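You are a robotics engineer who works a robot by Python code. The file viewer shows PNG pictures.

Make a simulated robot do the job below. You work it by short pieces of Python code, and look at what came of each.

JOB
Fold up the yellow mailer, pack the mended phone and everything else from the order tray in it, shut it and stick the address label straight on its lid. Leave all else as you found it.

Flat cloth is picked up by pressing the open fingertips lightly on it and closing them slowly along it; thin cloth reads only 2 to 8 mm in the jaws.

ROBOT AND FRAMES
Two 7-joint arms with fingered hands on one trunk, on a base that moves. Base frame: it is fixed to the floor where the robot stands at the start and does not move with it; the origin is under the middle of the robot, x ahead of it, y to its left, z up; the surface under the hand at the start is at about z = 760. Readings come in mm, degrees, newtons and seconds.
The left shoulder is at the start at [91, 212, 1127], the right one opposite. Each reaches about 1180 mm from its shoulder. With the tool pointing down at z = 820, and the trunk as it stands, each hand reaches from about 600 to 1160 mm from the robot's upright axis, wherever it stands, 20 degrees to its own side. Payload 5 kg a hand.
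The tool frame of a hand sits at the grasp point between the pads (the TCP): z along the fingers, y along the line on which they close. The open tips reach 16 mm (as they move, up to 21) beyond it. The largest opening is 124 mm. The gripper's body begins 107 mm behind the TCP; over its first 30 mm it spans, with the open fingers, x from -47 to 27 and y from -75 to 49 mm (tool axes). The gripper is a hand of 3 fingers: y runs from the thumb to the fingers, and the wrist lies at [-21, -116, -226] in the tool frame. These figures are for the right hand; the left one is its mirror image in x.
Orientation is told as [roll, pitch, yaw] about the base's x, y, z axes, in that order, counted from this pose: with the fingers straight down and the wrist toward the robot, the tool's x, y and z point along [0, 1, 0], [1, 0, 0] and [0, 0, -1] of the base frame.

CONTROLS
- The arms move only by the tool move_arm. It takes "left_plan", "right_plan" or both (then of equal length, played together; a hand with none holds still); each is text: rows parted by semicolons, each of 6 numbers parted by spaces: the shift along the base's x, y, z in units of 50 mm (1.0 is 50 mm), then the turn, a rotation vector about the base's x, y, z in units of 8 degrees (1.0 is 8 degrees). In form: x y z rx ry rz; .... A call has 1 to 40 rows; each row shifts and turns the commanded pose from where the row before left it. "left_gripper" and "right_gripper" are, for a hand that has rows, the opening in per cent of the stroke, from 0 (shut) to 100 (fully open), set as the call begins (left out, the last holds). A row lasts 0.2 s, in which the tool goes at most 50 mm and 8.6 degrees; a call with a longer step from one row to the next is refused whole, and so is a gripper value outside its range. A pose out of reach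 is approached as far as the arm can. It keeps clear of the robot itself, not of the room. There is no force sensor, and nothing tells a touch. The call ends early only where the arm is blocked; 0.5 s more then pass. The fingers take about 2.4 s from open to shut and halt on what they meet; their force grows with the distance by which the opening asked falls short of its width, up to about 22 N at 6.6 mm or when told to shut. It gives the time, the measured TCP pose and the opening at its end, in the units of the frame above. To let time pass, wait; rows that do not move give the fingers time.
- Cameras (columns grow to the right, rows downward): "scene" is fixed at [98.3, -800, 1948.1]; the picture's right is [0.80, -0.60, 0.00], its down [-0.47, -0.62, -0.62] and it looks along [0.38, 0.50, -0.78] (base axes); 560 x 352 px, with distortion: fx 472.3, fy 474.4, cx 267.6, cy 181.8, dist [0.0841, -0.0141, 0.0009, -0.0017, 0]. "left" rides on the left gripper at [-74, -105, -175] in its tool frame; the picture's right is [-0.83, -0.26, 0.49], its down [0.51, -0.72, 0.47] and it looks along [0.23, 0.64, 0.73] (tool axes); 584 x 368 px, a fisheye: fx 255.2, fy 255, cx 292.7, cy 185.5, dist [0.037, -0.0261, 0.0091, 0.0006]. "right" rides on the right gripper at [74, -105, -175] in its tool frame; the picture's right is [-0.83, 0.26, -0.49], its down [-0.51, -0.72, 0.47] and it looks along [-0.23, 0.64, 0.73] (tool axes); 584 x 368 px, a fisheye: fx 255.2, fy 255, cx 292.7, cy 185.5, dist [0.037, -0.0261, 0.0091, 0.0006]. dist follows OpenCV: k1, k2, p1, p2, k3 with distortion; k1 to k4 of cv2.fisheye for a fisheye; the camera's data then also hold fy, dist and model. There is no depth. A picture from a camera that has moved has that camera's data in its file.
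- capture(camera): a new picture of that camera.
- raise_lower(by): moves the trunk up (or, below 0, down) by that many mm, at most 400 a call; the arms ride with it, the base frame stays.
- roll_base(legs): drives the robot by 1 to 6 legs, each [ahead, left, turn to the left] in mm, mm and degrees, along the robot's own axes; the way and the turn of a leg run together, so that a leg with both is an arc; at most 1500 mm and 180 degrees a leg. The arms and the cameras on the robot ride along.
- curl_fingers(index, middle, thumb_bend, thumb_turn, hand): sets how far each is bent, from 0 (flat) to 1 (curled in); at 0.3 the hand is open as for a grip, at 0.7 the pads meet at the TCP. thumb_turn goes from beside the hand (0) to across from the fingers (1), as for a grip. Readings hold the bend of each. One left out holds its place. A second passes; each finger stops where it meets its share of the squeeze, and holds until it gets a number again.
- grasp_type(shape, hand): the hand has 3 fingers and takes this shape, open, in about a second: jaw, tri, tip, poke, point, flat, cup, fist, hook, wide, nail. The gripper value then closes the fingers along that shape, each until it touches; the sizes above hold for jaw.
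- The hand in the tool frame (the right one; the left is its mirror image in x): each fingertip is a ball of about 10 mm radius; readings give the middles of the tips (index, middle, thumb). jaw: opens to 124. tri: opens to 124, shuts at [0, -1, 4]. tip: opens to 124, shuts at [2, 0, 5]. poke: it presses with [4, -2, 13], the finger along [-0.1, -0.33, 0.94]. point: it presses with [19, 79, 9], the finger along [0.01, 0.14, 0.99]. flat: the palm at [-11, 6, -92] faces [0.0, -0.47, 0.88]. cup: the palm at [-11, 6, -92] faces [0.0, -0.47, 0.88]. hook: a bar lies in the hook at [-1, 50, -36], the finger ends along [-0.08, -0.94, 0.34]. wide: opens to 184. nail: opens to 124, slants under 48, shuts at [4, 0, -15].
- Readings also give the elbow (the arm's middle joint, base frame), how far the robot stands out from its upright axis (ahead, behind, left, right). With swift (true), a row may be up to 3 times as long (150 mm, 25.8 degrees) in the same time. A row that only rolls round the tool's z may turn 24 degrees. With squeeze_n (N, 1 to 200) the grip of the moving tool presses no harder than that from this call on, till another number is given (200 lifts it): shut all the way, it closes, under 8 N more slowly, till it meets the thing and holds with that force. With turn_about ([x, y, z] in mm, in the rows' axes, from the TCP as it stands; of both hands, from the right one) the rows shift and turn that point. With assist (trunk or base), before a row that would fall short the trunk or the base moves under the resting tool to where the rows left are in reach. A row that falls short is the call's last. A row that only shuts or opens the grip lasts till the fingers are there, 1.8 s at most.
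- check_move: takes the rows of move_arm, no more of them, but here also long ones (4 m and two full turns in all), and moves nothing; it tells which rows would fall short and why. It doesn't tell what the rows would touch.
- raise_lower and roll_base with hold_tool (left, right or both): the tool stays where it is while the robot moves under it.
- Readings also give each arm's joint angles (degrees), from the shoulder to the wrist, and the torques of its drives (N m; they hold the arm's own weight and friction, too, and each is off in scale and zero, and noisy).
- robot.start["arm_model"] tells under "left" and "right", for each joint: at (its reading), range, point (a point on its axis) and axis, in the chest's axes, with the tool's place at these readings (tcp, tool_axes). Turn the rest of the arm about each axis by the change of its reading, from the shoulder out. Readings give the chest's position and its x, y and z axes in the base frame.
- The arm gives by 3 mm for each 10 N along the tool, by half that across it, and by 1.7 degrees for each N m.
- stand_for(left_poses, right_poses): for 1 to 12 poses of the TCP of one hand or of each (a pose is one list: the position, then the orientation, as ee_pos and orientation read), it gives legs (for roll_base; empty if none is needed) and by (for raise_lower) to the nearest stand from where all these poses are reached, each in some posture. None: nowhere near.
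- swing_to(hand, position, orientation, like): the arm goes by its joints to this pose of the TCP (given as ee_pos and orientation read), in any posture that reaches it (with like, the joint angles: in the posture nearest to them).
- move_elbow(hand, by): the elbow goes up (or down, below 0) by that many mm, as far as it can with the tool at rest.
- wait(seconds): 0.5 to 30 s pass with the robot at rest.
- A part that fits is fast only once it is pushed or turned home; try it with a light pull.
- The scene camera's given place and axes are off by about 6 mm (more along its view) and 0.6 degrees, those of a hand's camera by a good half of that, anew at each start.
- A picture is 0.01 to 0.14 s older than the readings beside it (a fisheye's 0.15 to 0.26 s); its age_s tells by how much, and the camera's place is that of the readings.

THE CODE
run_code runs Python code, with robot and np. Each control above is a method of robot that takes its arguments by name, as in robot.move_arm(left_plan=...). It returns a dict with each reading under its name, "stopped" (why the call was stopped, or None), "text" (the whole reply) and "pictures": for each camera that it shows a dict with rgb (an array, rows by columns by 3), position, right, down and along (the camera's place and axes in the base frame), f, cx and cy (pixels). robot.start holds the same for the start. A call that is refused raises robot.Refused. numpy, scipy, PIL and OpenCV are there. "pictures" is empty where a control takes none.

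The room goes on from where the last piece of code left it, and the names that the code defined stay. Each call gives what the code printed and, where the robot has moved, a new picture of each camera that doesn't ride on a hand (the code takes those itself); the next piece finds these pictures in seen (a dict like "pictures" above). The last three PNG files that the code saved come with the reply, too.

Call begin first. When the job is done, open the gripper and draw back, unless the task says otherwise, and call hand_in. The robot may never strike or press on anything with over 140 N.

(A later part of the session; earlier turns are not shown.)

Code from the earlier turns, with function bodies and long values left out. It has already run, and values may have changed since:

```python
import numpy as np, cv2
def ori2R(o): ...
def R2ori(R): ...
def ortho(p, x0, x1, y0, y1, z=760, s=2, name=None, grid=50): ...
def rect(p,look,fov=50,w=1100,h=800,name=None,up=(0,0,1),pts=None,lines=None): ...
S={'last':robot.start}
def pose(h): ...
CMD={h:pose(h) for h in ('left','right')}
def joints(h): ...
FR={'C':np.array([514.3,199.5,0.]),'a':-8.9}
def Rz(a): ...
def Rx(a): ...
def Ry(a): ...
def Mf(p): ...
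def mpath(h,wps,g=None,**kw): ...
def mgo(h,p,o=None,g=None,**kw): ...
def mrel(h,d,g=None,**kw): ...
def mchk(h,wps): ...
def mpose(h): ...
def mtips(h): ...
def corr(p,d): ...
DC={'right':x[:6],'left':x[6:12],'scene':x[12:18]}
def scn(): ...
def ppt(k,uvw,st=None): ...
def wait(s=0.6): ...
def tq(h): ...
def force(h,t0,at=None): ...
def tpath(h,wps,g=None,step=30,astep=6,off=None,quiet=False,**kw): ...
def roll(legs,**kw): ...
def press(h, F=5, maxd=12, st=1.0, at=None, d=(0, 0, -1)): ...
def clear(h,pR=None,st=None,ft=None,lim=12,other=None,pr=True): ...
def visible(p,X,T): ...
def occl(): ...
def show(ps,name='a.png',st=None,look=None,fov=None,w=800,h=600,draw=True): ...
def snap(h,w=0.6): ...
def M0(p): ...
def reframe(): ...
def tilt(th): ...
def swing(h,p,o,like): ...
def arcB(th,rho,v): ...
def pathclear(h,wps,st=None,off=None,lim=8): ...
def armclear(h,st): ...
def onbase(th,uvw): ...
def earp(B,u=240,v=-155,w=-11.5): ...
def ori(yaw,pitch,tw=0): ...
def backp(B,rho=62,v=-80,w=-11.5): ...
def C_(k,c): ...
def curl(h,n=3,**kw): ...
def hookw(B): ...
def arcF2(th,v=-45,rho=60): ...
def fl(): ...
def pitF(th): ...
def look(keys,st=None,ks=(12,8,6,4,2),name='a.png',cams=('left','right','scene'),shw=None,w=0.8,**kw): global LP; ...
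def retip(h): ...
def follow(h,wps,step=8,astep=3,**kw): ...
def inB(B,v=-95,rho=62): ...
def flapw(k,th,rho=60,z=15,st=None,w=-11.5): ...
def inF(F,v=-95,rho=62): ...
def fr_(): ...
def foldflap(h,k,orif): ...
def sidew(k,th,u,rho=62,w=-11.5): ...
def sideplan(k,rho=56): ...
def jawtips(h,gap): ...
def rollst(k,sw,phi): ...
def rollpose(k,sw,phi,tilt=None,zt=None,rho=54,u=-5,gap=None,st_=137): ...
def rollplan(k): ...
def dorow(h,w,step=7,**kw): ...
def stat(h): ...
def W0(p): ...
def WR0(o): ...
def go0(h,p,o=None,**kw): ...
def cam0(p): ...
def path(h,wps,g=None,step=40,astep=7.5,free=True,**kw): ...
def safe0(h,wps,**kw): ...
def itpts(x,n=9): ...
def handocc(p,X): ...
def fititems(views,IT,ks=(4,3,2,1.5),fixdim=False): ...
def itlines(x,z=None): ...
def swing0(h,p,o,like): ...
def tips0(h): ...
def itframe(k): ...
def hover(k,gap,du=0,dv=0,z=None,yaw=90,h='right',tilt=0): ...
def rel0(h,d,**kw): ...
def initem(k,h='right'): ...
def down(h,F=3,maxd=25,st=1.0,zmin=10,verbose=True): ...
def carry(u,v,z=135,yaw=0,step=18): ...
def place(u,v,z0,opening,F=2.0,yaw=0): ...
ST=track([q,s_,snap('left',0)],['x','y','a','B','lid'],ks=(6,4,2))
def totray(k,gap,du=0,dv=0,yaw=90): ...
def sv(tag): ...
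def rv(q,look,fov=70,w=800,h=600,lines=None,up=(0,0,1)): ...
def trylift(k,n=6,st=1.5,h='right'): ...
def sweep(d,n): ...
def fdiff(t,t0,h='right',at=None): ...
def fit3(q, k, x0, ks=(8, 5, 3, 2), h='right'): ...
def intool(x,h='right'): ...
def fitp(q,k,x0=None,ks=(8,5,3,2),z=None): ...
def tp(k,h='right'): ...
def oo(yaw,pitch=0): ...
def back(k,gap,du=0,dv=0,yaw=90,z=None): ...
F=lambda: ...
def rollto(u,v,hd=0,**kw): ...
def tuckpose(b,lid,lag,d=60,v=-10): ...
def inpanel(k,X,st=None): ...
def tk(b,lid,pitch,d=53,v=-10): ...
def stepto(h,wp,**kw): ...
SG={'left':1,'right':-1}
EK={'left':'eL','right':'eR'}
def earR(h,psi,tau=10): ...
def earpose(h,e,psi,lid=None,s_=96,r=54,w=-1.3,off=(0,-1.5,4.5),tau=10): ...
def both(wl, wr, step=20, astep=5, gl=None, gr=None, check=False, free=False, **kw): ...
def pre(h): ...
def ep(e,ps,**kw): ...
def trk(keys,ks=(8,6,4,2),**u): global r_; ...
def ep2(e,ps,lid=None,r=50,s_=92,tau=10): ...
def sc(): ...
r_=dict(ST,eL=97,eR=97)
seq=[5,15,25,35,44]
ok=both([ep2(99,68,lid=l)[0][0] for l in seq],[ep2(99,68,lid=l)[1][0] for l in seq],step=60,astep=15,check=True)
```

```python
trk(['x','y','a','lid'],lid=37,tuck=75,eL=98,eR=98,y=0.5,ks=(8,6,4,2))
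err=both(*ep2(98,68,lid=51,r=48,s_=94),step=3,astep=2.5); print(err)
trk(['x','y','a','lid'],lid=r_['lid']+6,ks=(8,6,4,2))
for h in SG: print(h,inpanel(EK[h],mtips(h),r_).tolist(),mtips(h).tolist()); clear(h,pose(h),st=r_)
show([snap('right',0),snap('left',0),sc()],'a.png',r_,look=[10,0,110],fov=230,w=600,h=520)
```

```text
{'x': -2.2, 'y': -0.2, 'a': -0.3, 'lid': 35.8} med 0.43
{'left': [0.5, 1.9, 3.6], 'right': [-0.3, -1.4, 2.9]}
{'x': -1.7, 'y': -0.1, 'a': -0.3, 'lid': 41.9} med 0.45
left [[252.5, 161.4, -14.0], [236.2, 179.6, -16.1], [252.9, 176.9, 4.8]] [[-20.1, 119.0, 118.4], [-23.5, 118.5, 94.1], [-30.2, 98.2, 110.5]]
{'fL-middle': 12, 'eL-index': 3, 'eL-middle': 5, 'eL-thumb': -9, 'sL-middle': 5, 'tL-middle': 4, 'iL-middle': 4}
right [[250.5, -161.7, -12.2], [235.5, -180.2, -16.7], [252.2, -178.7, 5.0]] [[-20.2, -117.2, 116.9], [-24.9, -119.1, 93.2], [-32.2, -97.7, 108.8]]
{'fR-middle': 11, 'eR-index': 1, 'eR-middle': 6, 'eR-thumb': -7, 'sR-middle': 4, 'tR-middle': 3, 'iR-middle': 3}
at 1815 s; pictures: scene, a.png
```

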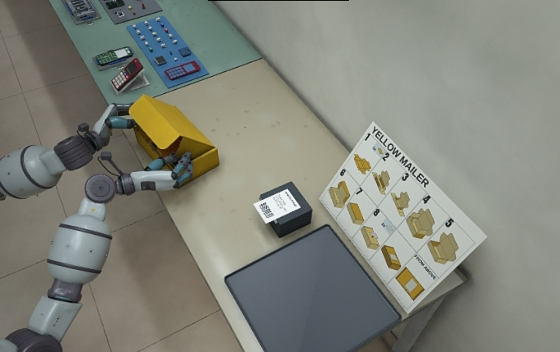

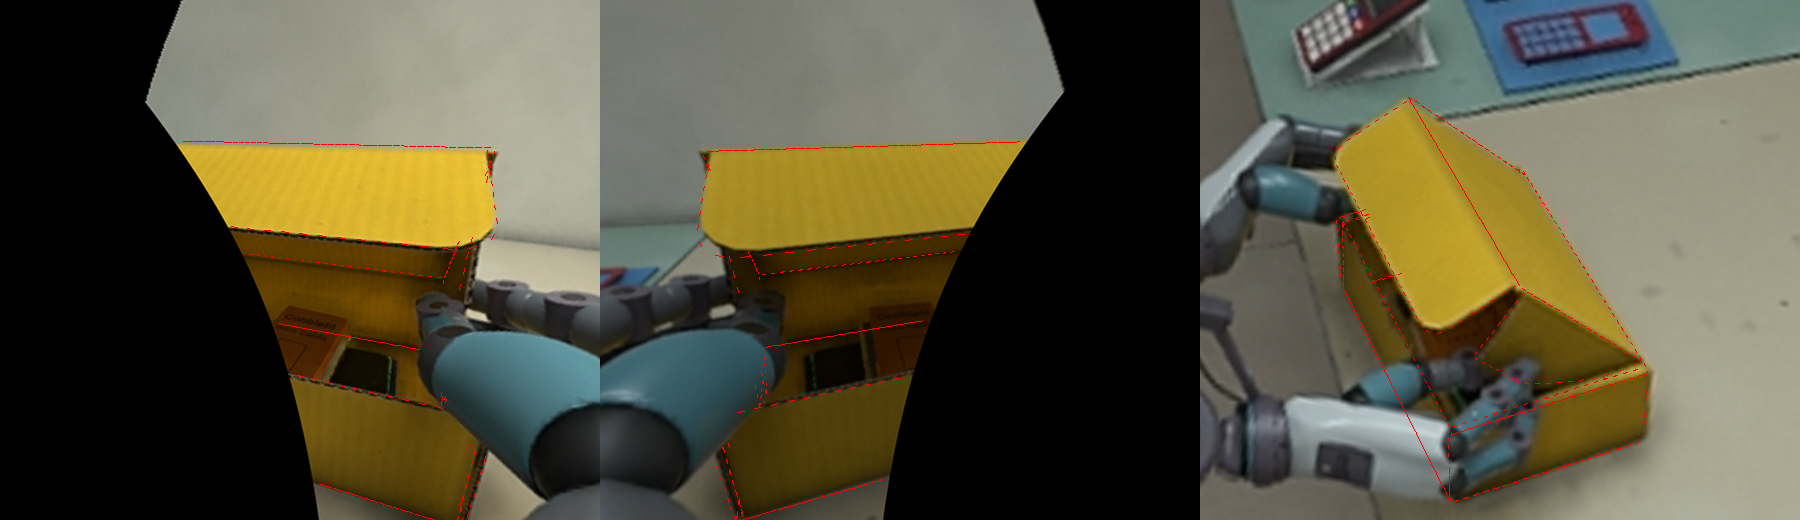

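```python
ST.update({k:r_[k] for k in ('x','y','a','lid')}); ST.update(eL=90,eR=90,tuck=75); reframe(); r_=dict(ST)
pl=(Mf(CMD['left'][0]),Rz(-FR['a'])@CMD['left'][1]); pr=(Mf(CMD['right'][0]),Rz(-FR['a'])@CMD['right'][1])
print(both([(pl[0]+[0,6,0],pl[1])],[(pr[0]+[0,-6,0],pr[1])],step=2))
mrel('right',[0,-3,0],g=22/1.24,step=1,free=False,quiet=True); wait(0.6); print(mtips('right').tolist())
trk(['x','y','a','lid'],ks=(6,4,2))
mrel('right',[-65,-4,7],step=8,quiet=True); 
mpath('right',[([-150,-170,150],earR('right',55,20))],step=15,quiet=True)
trk(['x','y','a','lid','eR'],ks=(6,4,2))
show([snap('right',0),snap('left',0),sc()],'a.png',r_,look=[10,0,110],fov=230,w=600,h=520,draw=False)
```

```text
frame [-20.   10.5] 9.8
{'left': [1.2, 0.9, 0.9], 'right': [0.6, -0.8, 0.5]}
[[-12.6, -137.1, 115.4], [-17.4, -138.2, 91.1], [-32.4, -98.7, 107.1]]
{'x': 0.6, 'y': 0.2, 'a': 0.1, 'lid': 43.4} med 0.26
{'x': 1.9, 'y': 1.8, 'a': 0.1, 'lid': 43.4, 'eR': 86.5} med 0.35
at 1824 s; pictures: scene, a.png
```

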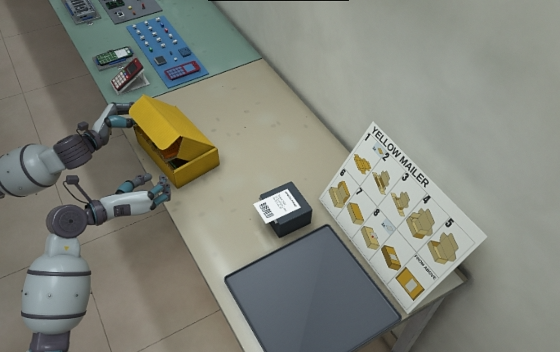

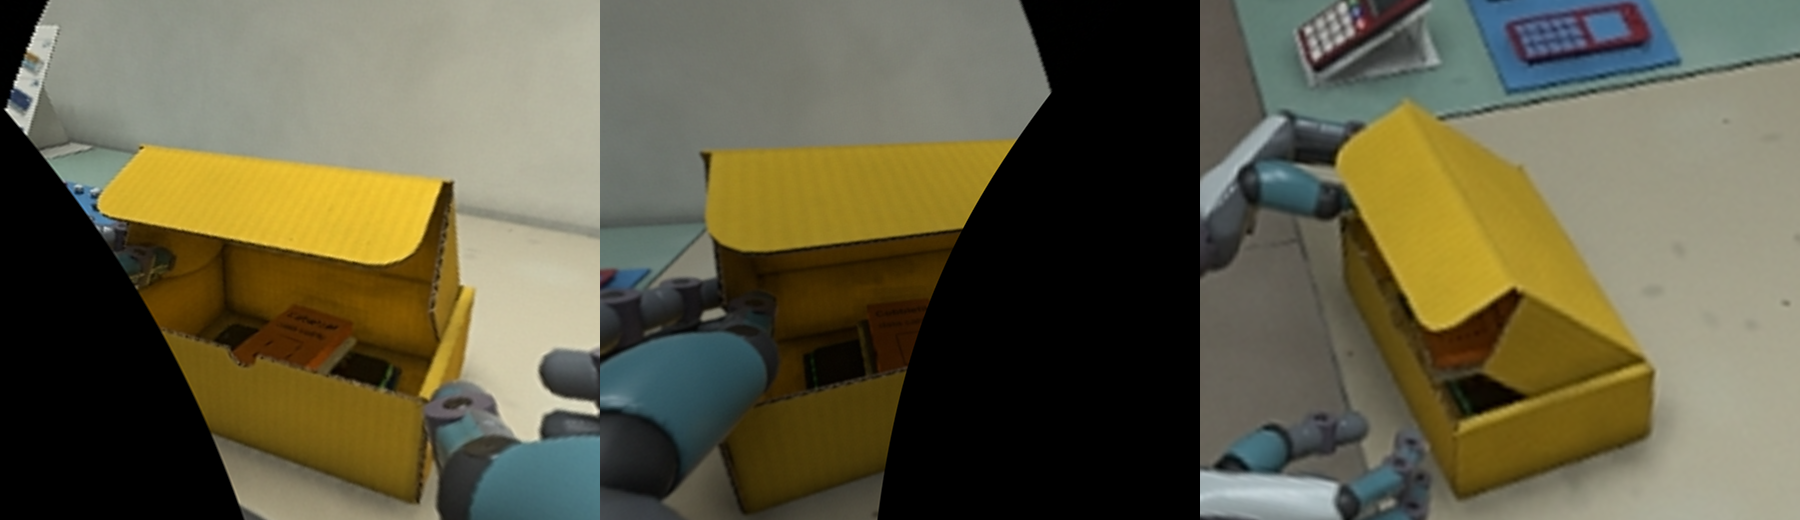

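```python
ST.update(x=1.0,y=0.8,lid=43.4,eL=88,eR=87); reframe(); r_=dict(ST)
def straddle(lid,b,s_=108,d=44,v=0,wf=-12.5,wt=-12.5,st=None):
    st=dict(st or ST,lid=lid,tuck=b); Pf=ppt('lid',(157.5+s_,v,wf),st); Pt=ppt('tuck',(312+d,v,wt),st)
    D=Pf-Pt; gap=np.linalg.norm(D)-20; R=Rz(st['a'])@Ry(np.degrees(np.arctan2(-D[2],np.hypot(D[0],D[1]))))@ori2R([0,0,0])
    return (Pf+Pt)/2-R@[0,0,4.5],R,gap
for a_ in [(43.4,75),(52,75),(52,95),(55,109),(62,109),(70,104)]:
    p_,R_,g_=straddle(*a_); print(a_,p_.round(0),R2ori(R_).round(0),round(g_))
p_,R_,g_=straddle(43.4,75,wf=-15,wt=-40,v=-15)
wps=[([-150,-190,260],earR('right',35,45)),([-70,-90,290],[10,0,0]),(p_+[0,0,40],R_),(p_,R_)]
print(R2ori(R_),g_); pathclear('right',wps,off=[0,0,0],lim=15)
if mchk('right',wps).startswith('every'):
    mpath('right',wps[:3],g=g_/1.24,step=20,quiet=True); joints('right')
    trk(['x','y','a','lid'],ks=(6,4,2)); print(inpanel('lid',mtips('right'),r_))
```

```text
frame [-19.1  11.5] 9.8
(43.4, 75) [-23.   0. 181.] [ 0. 12.  0.] 67
(52, 75) [-37.   0. 164.] [0. 3. 0.] 67
(52, 95) [-34.   0. 157.] [ 0. -7.  0.] 60
(55, 109) [-34.   0. 147.] [  0. -16.   0.] 53
(62, 109) [-42.   0. 133.] [  0. -23.   0.] 53
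(70, 104) [-50.   0. 116.] [  0. -29.   0.] 55
[ 0.         21.99340424  0.        ] 87.42448902803022
clear {'lid-middle': -11, 'lid-index': -11, 'tuck-middle': 1, 'tuck-index': 1, 'tuck-thumb': 5}
every row is in reach
right fingertips at the last pose, as now bent (base frame): [[486.0, 204.0, 941.0], [485.0, 179.0, 941.0], [447.0, 195.0, 959.0]]
right [117.3, 8.7, -54.6, 53.0, 52.9, -100.1, 35.7] elbow [98.9, -61.7, 1091.2]
{'x': -0.4, 'y': -0.3, 'a': 0.5, 'lid': 43.6} med 0.25
[[295.3  -5.6 -40. ]
 [295.1 -30.8 -39.3]
 [392.6 -13.6   6.1]]
at 1830 s; pictures: scene
```

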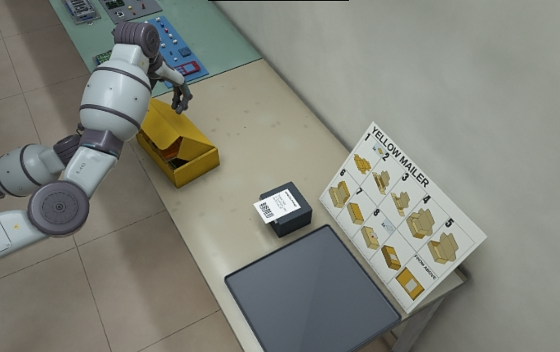

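```python
mgo('right',p_+[0,0,1],R_,step=8,quiet=True); print(inpanel('lid',mtips('right'),r_).tolist())
f=press('right',1.2,maxd=9,st=1.0); print(inpanel('lid',mtips('right'),r_).tolist())
mrel('left',[0,3,0],g=22/1.24,step=1,free=False,quiet=True); wait(0.6); print(mtips('left').tolist())
mrel('left',[-65,4,7],step=8,quiet=True)
mpath('left',[([-150,200,150],earR('left',50,20))],step=15,quiet=True)
trk(['x','y','a','lid','eL','tuck'],ks=(6,4,2))
show([snap('right',0),snap('left',0),sc()],'a.png',r_,look=[10,0,110],fov=230,w=600,h=520,draw=False)
```

```text
[[264.9, -7.5, -17.2], [264.8, -32.7, -16.4], [362.3, -15.6, 29.0]]
press right steps 8 f [0.8 0.  1.5] cmd [-27.1 -15.6 184.7] tips [[19.9, -6.4, 162.5], [20.5, -31.4, 161.7], [-79.7, -15.5, 203.3]]
[[260.2, -6.3, -10.7], [259.4, -31.3, -10.5], [357.4, -14.5, 35.7]]
[[-17.3, 132.6, 115.3], [-20.4, 133.6, 90.7], [-35.0, 93.3, 107.0]]
{'x': -1.0, 'y': -1.5, 'a': 0.4, 'lid': 42.7, 'eL': 86.9, 'tuck': 70.7} med 0.28
at 1845 s; pictures: scene, a.png
```

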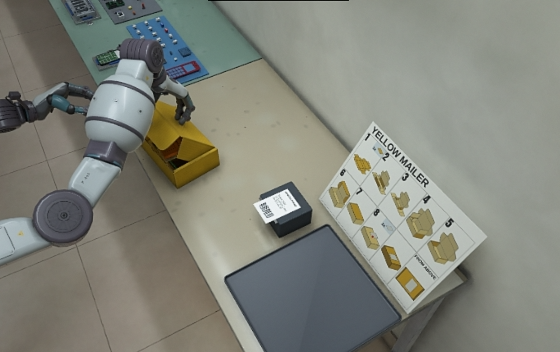

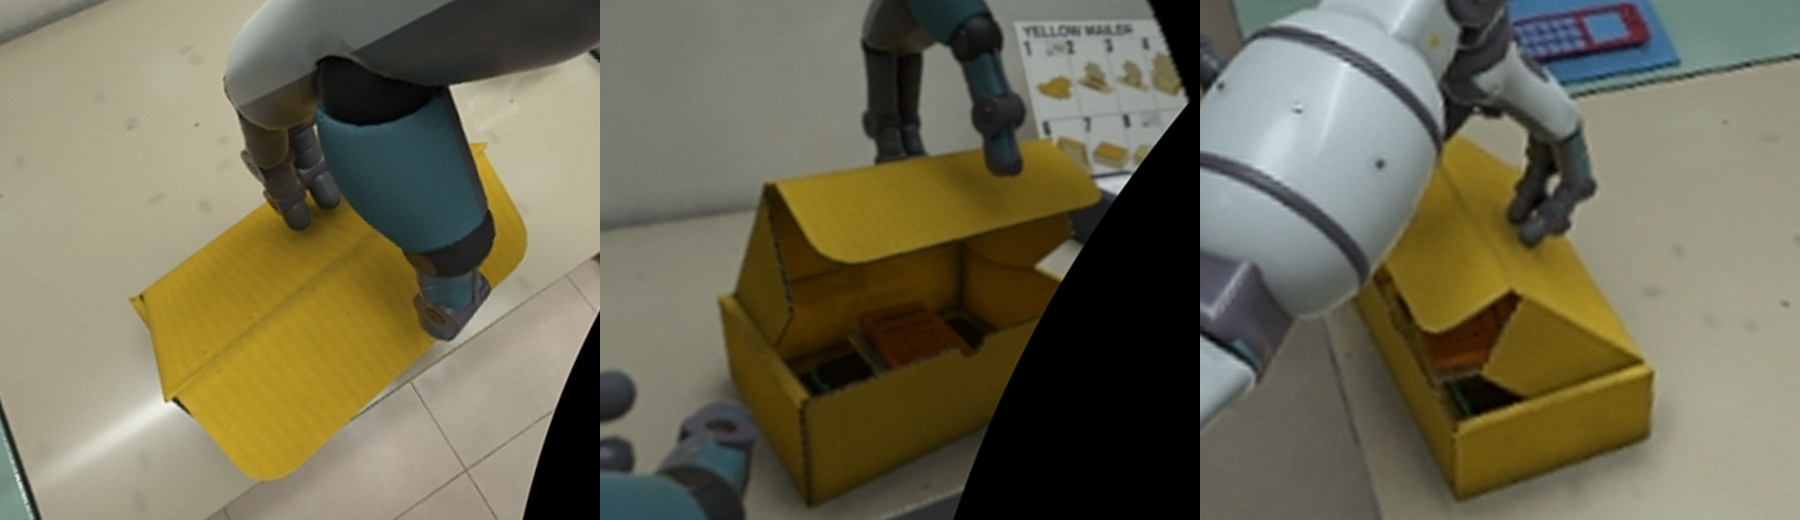

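```python
mrel('right',[-9,0,-15],step=2,free=False,quiet=True); 
trk(['x','y','a','lid','tuck'],lid=52,ks=(8,6,4,2))
mrel('right',[6,0,30],step=5,quiet=True)
trk(['x','y','a','lid','tuck'],ks=(8,6,4,2))
mgo('right',[-30,-15,250],[0,0,0],step=15,quiet=True)
mpath('left',[([-90,270,230],earR('left',10,60)),([-20,260,220],[0,0,-55])],g=0,step=20,quiet=True); joints('left')
roll([[140,0,0]],hold_tool='both'); joints('left'); joints('right')
trk(['x','y','a','lid','tuck'],ks=(8,6,4,2))
```

```text
{'x': -0.5, 'y': -1.5, 'a': 0.5, 'lid': 52.8, 'tuck': 70.2} med 0.3
{'x': 0.3, 'y': 0.4, 'a': -0.4, 'lid': 46.8, 'tuck': 73.9} med 0.31
left [112.0, 33.3, -50.5, 57.5, 85.8, -81.9, -38.4] elbow [12.0, 643.5, 1063.4]
None [-338.2, 180.9, 2.1] (array([-20.5, 260.1, 219.8]), array([  0.1,   0.1, -54.7])) (array([-29.8, -12.5, 251.1]), array([ 0.1, -0.1,  0.1]))
left [102.1, 48.6, -47.0, 89.3, 88.5, -81.0, -22.6] elbow [55.8, 747.9, 1025.2]
right [107.8, 24.6, -55.5, 102.7, 43.8, -103.7, 58.7] elbow [203.2, -185.8, 1021.1]
{'x': -1.1, 'y': -0.5, 'a': 0.7, 'lid': 44.0, 'tuck': 71.7} med 0.26
at 1861 s; pictures: scene
```

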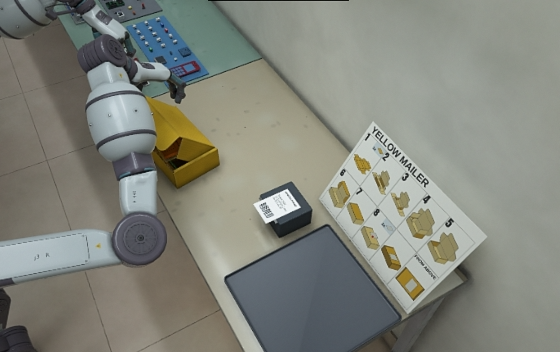

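```python
ST.update({k:r_[k] for k in ('x','y','a','lid','tuck')}); reframe(); r_=dict(ST)
Rb=Rx(-12)@ori2R([0,0,-90])
wps=[([110,230,170],Rx(-12)@ori2R([0,0,-80])),([128,60,110],Rb),([122,15,45],Rb)]
pathclear('left',wps,off=[0,0,0],lim=15)
if mchk('left',wps).startswith('every'):
    mpath('left',wps,step=18,quiet=True); joints('left'); print(mtips('left').tolist()); clear('left',pose('left'),lim=25)
trk(['x','y','a','lid','tuck'],ks=(8,6,4,2))
show([snap('right',0),snap('left',0),sc()],'a.png',r_,look=[60,0,70],fov=260,w=600,h=520)
```

```text
frame [-20.1  10.8] 10.5
clear {}
every row is in reach
left fingertips at the last pose, as now bent (base frame): [[609.0, 220.0, 801.0], [633.0, 222.0, 802.0], [617.0, 235.0, 800.0]]
left [104.5, 10.6, -48.1, 35.8, 95.7, -81.4, -76.4] elbow [197.3, 473.2, 992.4]
[[113.4, 8.1, 40.9], [137.1, 10.3, 41.5], [120.9, 22.4, 40.8]]
{'B-thumb': 23, 'B-index': 20, 'lid-thumb': 23, 'lid-index': 20}
{'x': -0.7, 'y': 0.2, 'a': -0.0, 'lid': 44.2, 'tuck': 74.8} med 0.26
at 1867 s; pictures: scene, a.png
```

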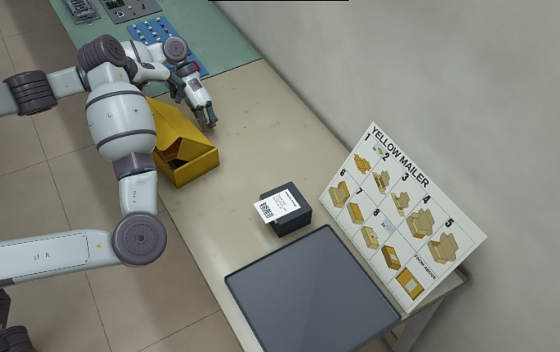

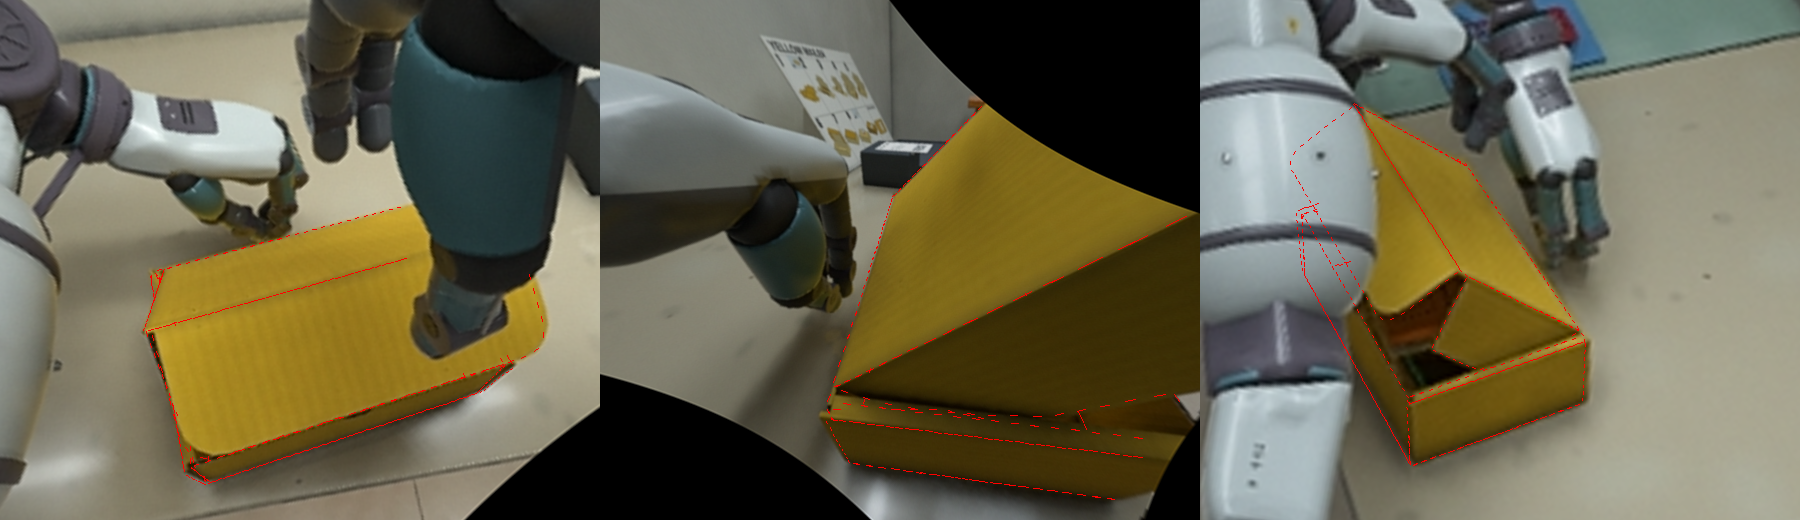

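```python
mrel('left',[-15,-8,0],step=4,quiet=True); clear('left',pose('left'),lim=15)
ST.update(lid=44.2,tuck=74.5); 
def sgo(lid,b,dz=0,check=False,**kw):
    p,R,gp=straddle(lid,b,v=-4,wf=-11,wt=-12,**kw)
    if check: return (p,R)
    mpath('right',[(p+[0,0,dz],R)],g=gp/1.24,squeeze_n=22,step=3 if dz==0 else 10,astep=2 if dz==0 else 4,free=dz!=0,quiet=True); return gp
seq=[(44.2,74.5),(47,84),(50,93),(52,101),(54,109),(60,109),(66,107),(70,104)]
print(mchk('right',[sgo(*a_,check=True) for a_ in seq])[:80])
sgo(44.2,74.5,dz=14); wait(0.5)
for a_ in seq[:5]:
    gp=sgo(*a_); trk(['x','y','a','lid','tuck'],lid=a_[0],tuck=a_[1],ks=(8,6,4,2))
    t_=mtips('right'); print(a_,round(gp),S['last']['right_finger_gap'],'fing',inpanel('lid',t_[:2].mean(0),r_),'thumb',inpanel('tuck',t_[2],r_))
    if abs(r_['x'])>9: break
show([snap('right',0),snap('left',0),sc()],'a.png',r_,look=[-20,0,110],fov=260,w=600,h=520)
```

```text
{'B-thumb': 8, 'B-index': 4, 'lid-thumb': 8, 'lid-index': 5}
every row is in reach
right fingertips at the last pose, as now bent (base frame): [[494.0, 214.0, 894.0], [495.0, 189.0, 895.0], [399.0, 204.0, 844.0]]
every row is in reach
right fingertips at the last pose, as now bent (base frame
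{'x': -0.1, 'y': -0.3, 'a': -0.0, 'lid': 44.9, 'tuck': 73.2} med 0.26
(44.2, 74.5) 66 65.9 fing [264.6  -8.8 -11.3] thumb [354.5  -4.9 -13.2]
{'x': 0.2, 'y': -0.2, 'a': -0.0, 'lid': 48.2, 'tuck': 82.9} med 0.26
(47, 84) 63 58.0 fing [267.1  -7.1 -10.6] thumb [351.3  -4.  -13. ]
{'x': 0.5, 'y': -0.4, 'a': 0.0, 'lid': 52.6, 'tuck': 87.0} med 0.27
(50, 93) 59 59.1 fing [264.8  -7.4 -15. ] thumb [348.9  -4.  -11.2]
{'x': 0.9, 'y': -0.2, 'a': 0.1, 'lid': 54.4, 'tuck': 95.1} med 0.29
(52, 101) 55 55.7 fing [265.7  -6.6 -13.6] thumb [352.1  -2.8 -11.5]
{'x': 4.8, 'y': -0.5, 'a': -0.2, 'lid': 56.5, 'tuck': 99.1} med 0.31
(54, 109) 51 53.0 fing [269.7  -7.  -12.7] thumb [351.9  -3.7 -12.1]
at 1881 s; pictures: scene, a.png
```

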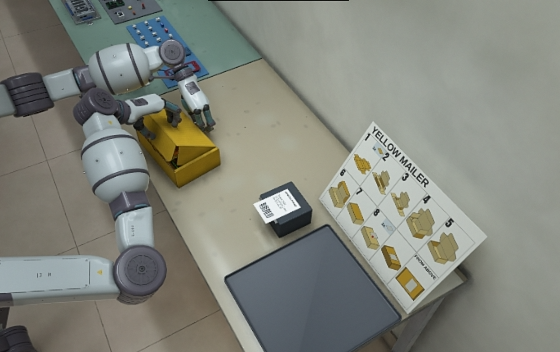

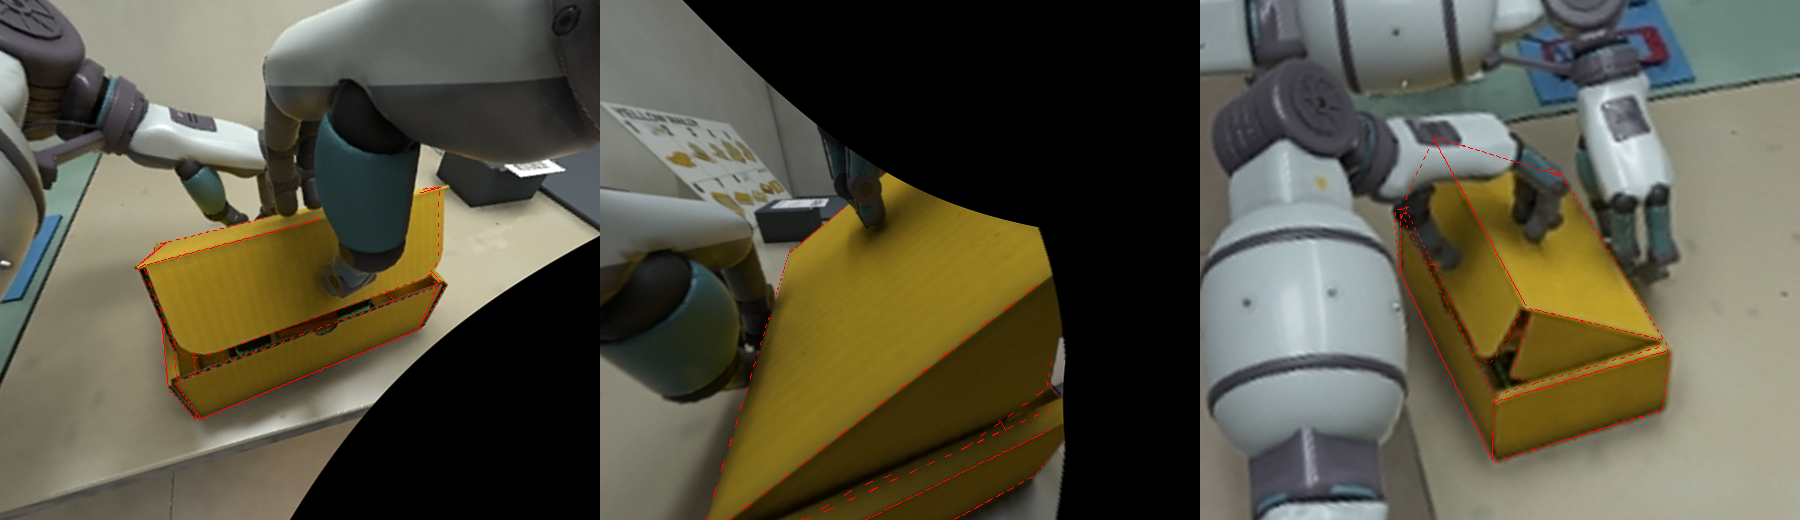

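```python
def tipinfo(st):
    t=ppt('tuck',(382.5,0,0),st); w=ppt('F',(-157.5,0,0),st); return 'tip inside by %.1f, above by %.1f'%(t[0]-w[0],t[2]-w[2])
print(tipinfo(r_))
for i in range(4):
    mrel('right',[3.5,0,0.3],step=2,free=False,quiet=True)
    trk(['x','y','a','lid','tuck'],tuck=r_['tuck']+3,ks=(6,4,2)); t_=mtips('right')
    print(tipinfo(r_),'fing',inpanel('lid',t_[:2].mean(0),r_),'thumb',inpanel('tuck',t_[2],r_))
    if r_['tuck']>108.5: break
show([snap('right',0),snap('left',0),sc()],'a.png',r_,look=[-50,0,110],fov=200,w=600,h=520)
```

```text
tip inside by 0.1, above by 25.0
{'x': 5.1, 'y': -0.6, 'a': -0.1, 'lid': 56.4, 'tuck': 103.7} med 0.31
tip inside by 5.3, above by 22.9 fing [265.4  -6.9 -14.3] thumb [351.4  -3.5 -11.1]
{'x': 5.5, 'y': -0.3, 'a': -0.1, 'lid': 55.4, 'tuck': 108.4} med 0.35
tip inside by 11.2, above by 23.7 fing [265.5  -8.3 -13.5] thumb [351.2  -5.9 -12.9]
{'x': 5.6, 'y': -0.3, 'a': -0.1, 'lid': 54.7, 'tuck': 112.4} med 0.47
tip inside by 16.1, above by 24.0 fing [262.8  -6.8 -16. ] thumb [350.3  -4.  -12.1]
at 1885 s; pictures: scene, a.png
```

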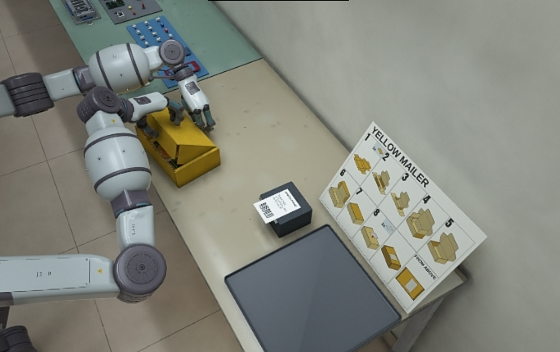

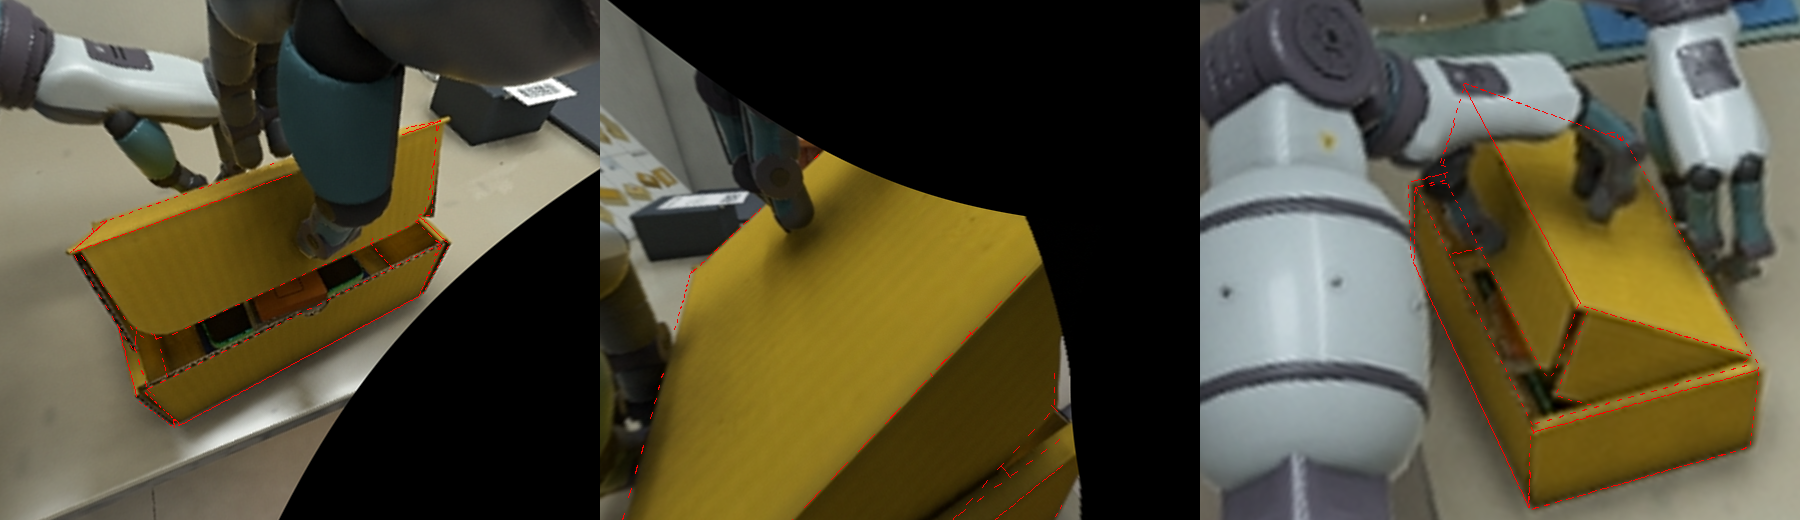

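```python
def abouthinge(h,deg,st,shift=(0,0,0)):
    H=ppt('lid',(157.5,0,0),st); p=Mf(CMD[h][0]); R=Rz(-FR['a'])@CMD[h][1]; Q=Rz(st['a'])@Ry(-deg)@Rz(-st['a'])
    mpath(h,[(H+Q@(p-H)+shift,Q@R)],step=3,astep=1.5,free=False,quiet=True)
for dg,sh in ((7,(-1,0,-1.5)),(5,(-1.5,0,0)),(4,(-1,0,0))):
    abouthinge('right',dg,r_,sh)
    trk(['x','y','a','lid','tuck'],lid=r_['lid']+dg,tuck=r_['tuck']-2,ks=(8,6,4,2)); t_=mtips('right')
    print(tipinfo(r_),'fing',inpanel('lid',t_[:2].mean(0),r_),'thumb',inpanel('tuck',t_[2],r_),t_[2])
    if ppt('tuck',(382.5,0,0),r_)[0]-ppt('F',(-157.5,0,0),r_)[0]<3: break
show([snap('right',0),snap('left',0),sc()],'a.png',r_,look=[-50,0,100],fov=200,w=600,h=520,draw=False)
```

```text
{'x': 5.4, 'y': -0.5, 'a': -0.1, 'lid': 60.2, 'tuck': 111.9} med 0.3
tip inside by 14.0, above by 10.7 fing [262.8  -6.3  -9.4] thumb [357.4  -3.1 -13.5] [-66.1  -3.4 116.8]
{'x': 5.2, 'y': -0.6, 'a': -0.1, 'lid': 65.0, 'tuck': 107.6} med 0.38
tip inside by 8.3, above by -0.8 fing [264.   -6.1  -9.5] thumb [357.4  -2.4 -11.2] [-70.   -2.9 104.9]
{'x': 4.9, 'y': -0.5, 'a': -0.1, 'lid': 69.2, 'tuck': 106.1} med 0.29
tip inside by 6.9, above by -11.5 fing [263.6  -7.7  -9.3] thumb [360.1  -3.7 -10.4] [-72.3  -4.   91. ]
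at 1892 s; pictures: scene, a.png
```

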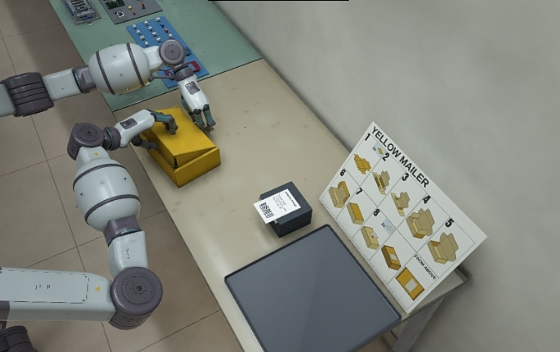

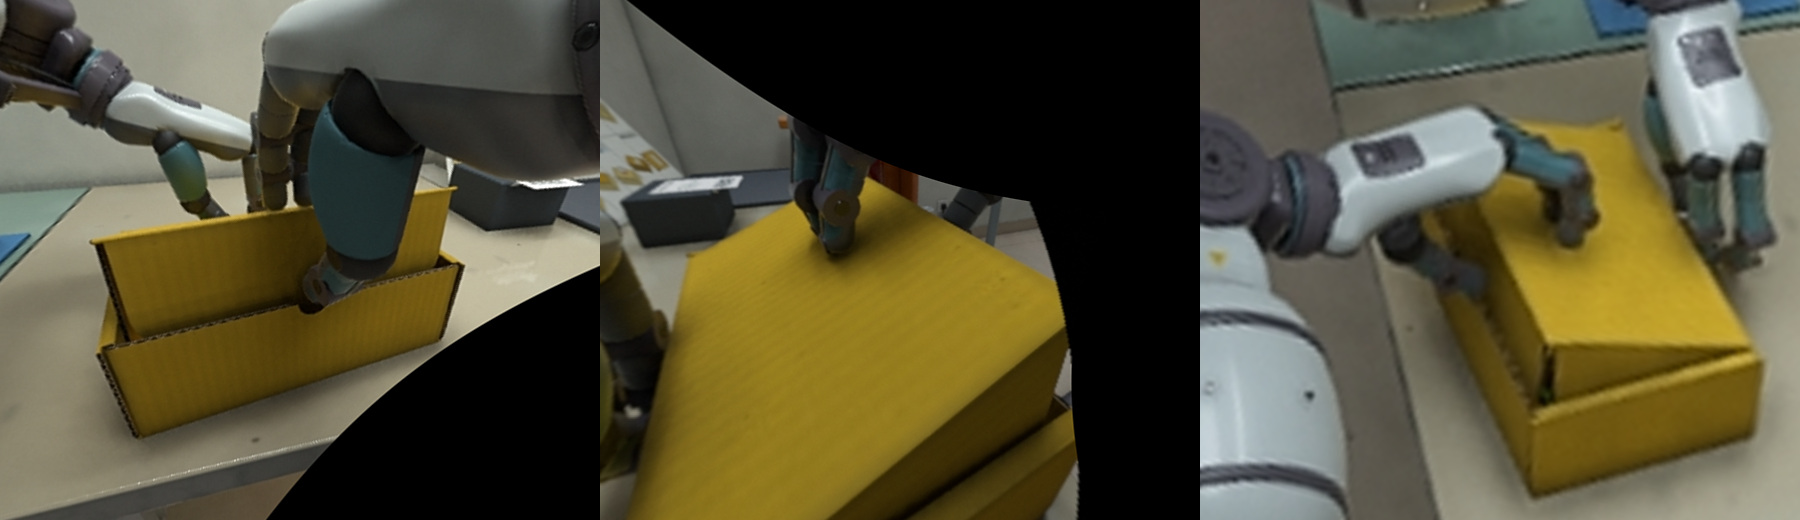

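```python
ST.update({k:r_[k] for k in ('x','y','a','lid','tuck')}); reframe(); r_=dict(ST)
off=np.array(S['last']['right_fingertips'])[:2].mean(0); Pf=Mf(CMD['right'][0]+CMD['right'][1]@off); print(Pf,mpose('right'))
tpath('right',[(Pf+[0,0,-0.5],[0,-20,0]),(Pf+[0,0,-2],[0,0,0]),(Pf+[0,0,-4],[0,16,0])],off=off,step=4,astep=3,free=False)
trk(['x','y','a','lid','tuck'],ks=(8,6,4,2)); print(tipinfo(r_),inpanel('lid',mtips('right'),r_).tolist())
t0=tq('right').copy()
for l in (74,78,82,85,88):
    P=ppt('lid',(157.5+110,-7,-10),dict(r_,lid=l))
    tpath('right',[(P,[0,16,0])],off=off,step=3,free=False,quiet=True)
    f=force('right',t0); trk(['x','y','a','lid'],lid=l,tuck=90+(90-l)*0.72,ks=(8,6,4,2)); print(l,f,mtips('right')[:2,2],(Mf(pose('right')[0])-Mf(CMD['right'][0])).round(1))
    if f[2]>14: break
show([snap('right',0),snap('left',0),sc()],'a.png',r_,look=[-30,0,70],fov=230,w=600,h=520,draw=False)
```

```text
frame [-15.2  11.2] 10.3
[-12.98189465  -7.74695562 129.03608643] (array([-46.6,  -3.5, 113.8]), array([ -0.1, -31. ,   0.2]))
t=1896 right tip [-13.9  -7.7 124.9] [-0.1 15.8  0.1] 
{'x': -0.7, 'y': 0.0, 'a': -0.3, 'lid': 71.3, 'tuck': 99.8} med 0.37
tip inside by -0.2, above by -16.1 [[261.8, 4.4, -10.4], [261.0, -19.7, -10.7], [335.3, -4.1, -6.2]]
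{'x': -0.8, 'y': -0.3, 'a': -0.3, 'lid': 74.0} med 0.36
74 [ 1.  -0.2  2. ] [121.8 123.2] [ 2.2  1.3 -0. ]
{'x': -0.9, 'y': 0.4, 'a': -0.4, 'lid': 78.0} med 0.41
78 [ 0.4 -0.1  1.6] [115.1 116.7] [1.4 0.2 0.7]
{'x': -0.8, 'y': -0.1, 'a': -0.3, 'lid': 82.1} med 0.29
82 [-0.6  0.1  3.8] [107.4 109.3] [0.7 0.7 0.6]
{'x': -0.7, 'y': -0.0, 'a': -0.3, 'lid': 85.0} med 0.24
85 [0.5 0.8 1.7] [101.5 103.1] [ 1.4 -0.   0. ]
{'x': -0.8, 'y': 0.7, 'a': -0.4, 'lid': 88.4} med 0.38
88 [0.7 0.5 2.2] [95.6 97.3] [ 0.2 -1.7 -0. ]
at 1906 s; pictures: scene, a.png
```

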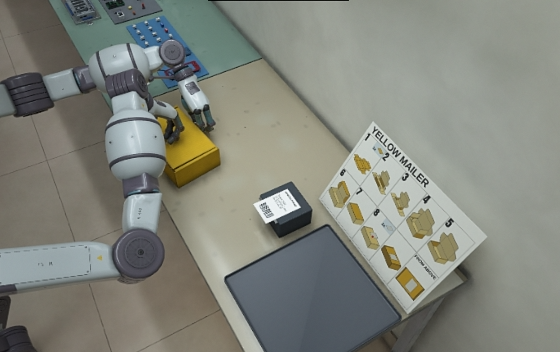

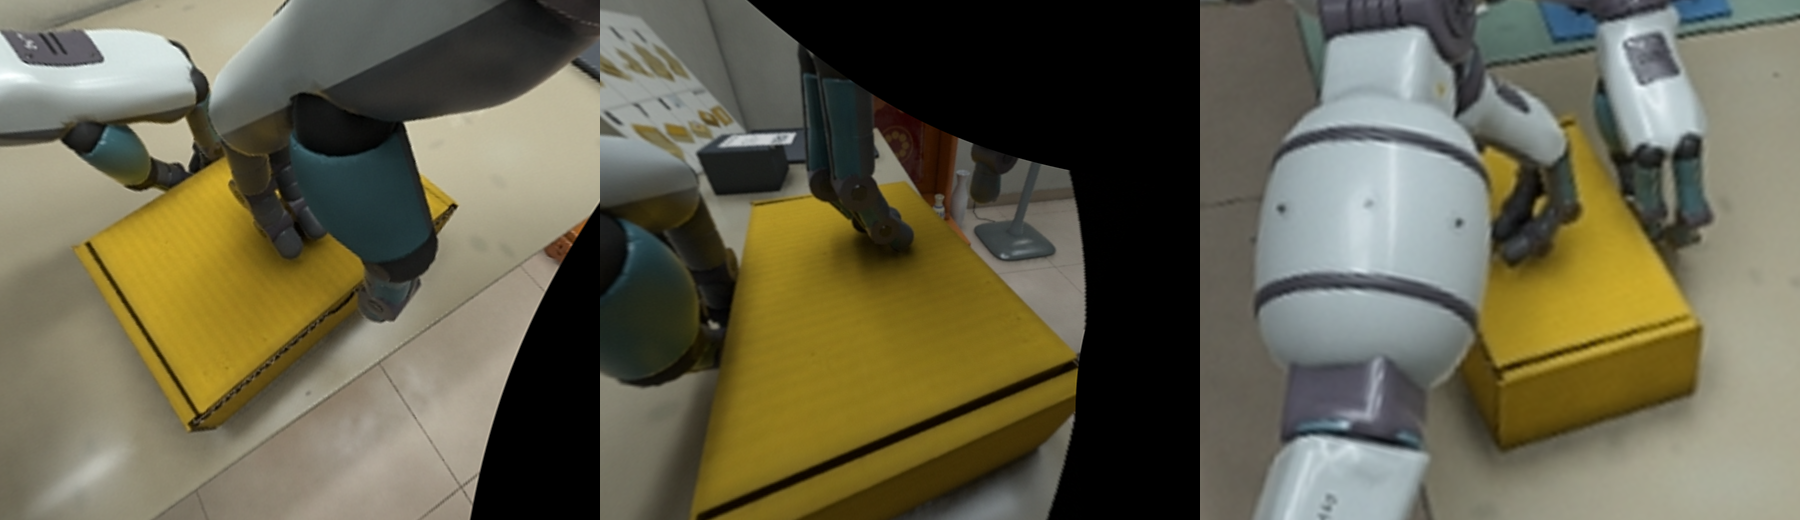

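```python
log=[]
for i in range(14):
    mrel('right',[0,0,-1.2],free=False,quiet=True); f=force('right',t0); log.append((round(float(mtips('right')[:2,2].mean()),1),float(f[2])))
    if f[2]>11: break
print(log); wait(1.0)
trk(['x','y','a','lid'],lid=91,tuck=90,ks=(6,4,2))
mrel('right',[0,0,14],step=2,free=False,quiet=True); mrel('right',[-10,0,60],step=12,quiet=True)
for w_ in (0.5,5,10):
    wait(w_); trk(['x','y','a','lid'],ks=(6,4,2))
show([snap('right',0),snap('left',0),sc()],'a.png',r_,look=[-30,0,70],fov=230,w=600,h=520,draw=False)
```

```text
err right [ 2.2 -0.1  6.1]
[(95.4, 2.5), (94.4, 1.9), (93.9, 1.6), (92.0, 2.6), (91.7, 2.2), (90.2, 1.8), (90.0, 4.8), (90.1, 5.7), (89.9, 7.4), (90.3, 8.9), (89.7, 11.2)]
{'x': 0.1, 'y': 0.1, 'a': -0.2, 'lid': 91.5} med 0.29
{'x': -0.5, 'y': -0.1, 'a': -0.2, 'lid': 91.3} med 0.28
{'x': -0.6, 'y': -0.1, 'a': -0.2, 'lid': 91.3} med 0.26
{'x': -0.6, 'y': -0.1, 'a': -0.2, 'lid': 91.3} med 0.26
at 1934 s; pictures: scene, a.png
```

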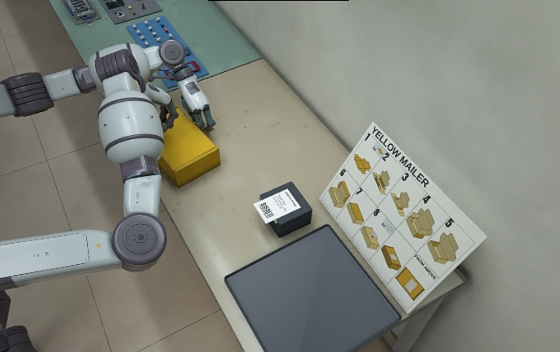

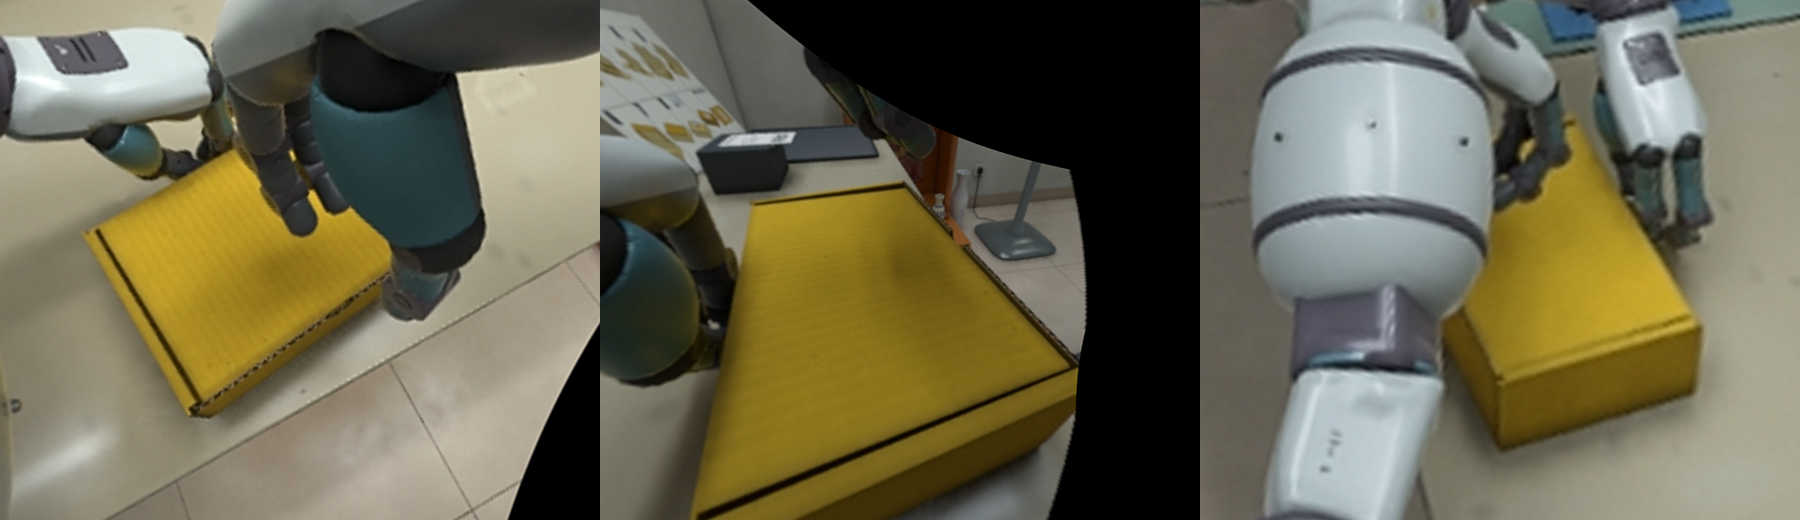

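```python
ST.update(x=-0.5,a=-0.2,lid=91.3,tuck=90,eL=88,eR=88); reframe(); r_=dict(ST)
mrel('left',[15,0,0],step=6,quiet=True)
wps=[([125,70,150],Rb),([60,220,210],[0,0,-60]),([-110,290,240],[0,-10,-30])]
if mchk('left',wps).startswith('every'): mpath('left',wps,g=100,step=22,quiet=True)
print(safe0('right',[([-30,-250,200],[0,-5,0]),([70,-470,170],[0,-25,0])],g=100,step=25,quiet=True))
q=snap('right',0.6)
rect(q,W0([146,-373,74]),fov=45,name='a.png')
rect(q,W0([320,-690,70]),fov=45,name='b.png')
ortho(cam0(q),60,250,-460,-290,z=74,s=5,name='c.png',grid=20)
```

```text
frame [-15.7  11.1] 10.1
every row is in reach
left fingertips at the last pose, as now bent (base frame): [[389.0, 488.0, 996.0], [400.0, 509.0, 997.0], [381.0, 502.0, 995.0]]
every row is in reach
right fingertips at the last pose, as now bent (base frame): [[540.0, -276.0, 939.0], [534.0, -300.0, 940.0], [473.0, -274.0, 909.0]]
True
at 1946 s; pictures: scene, a.png, b.png, c.png
```

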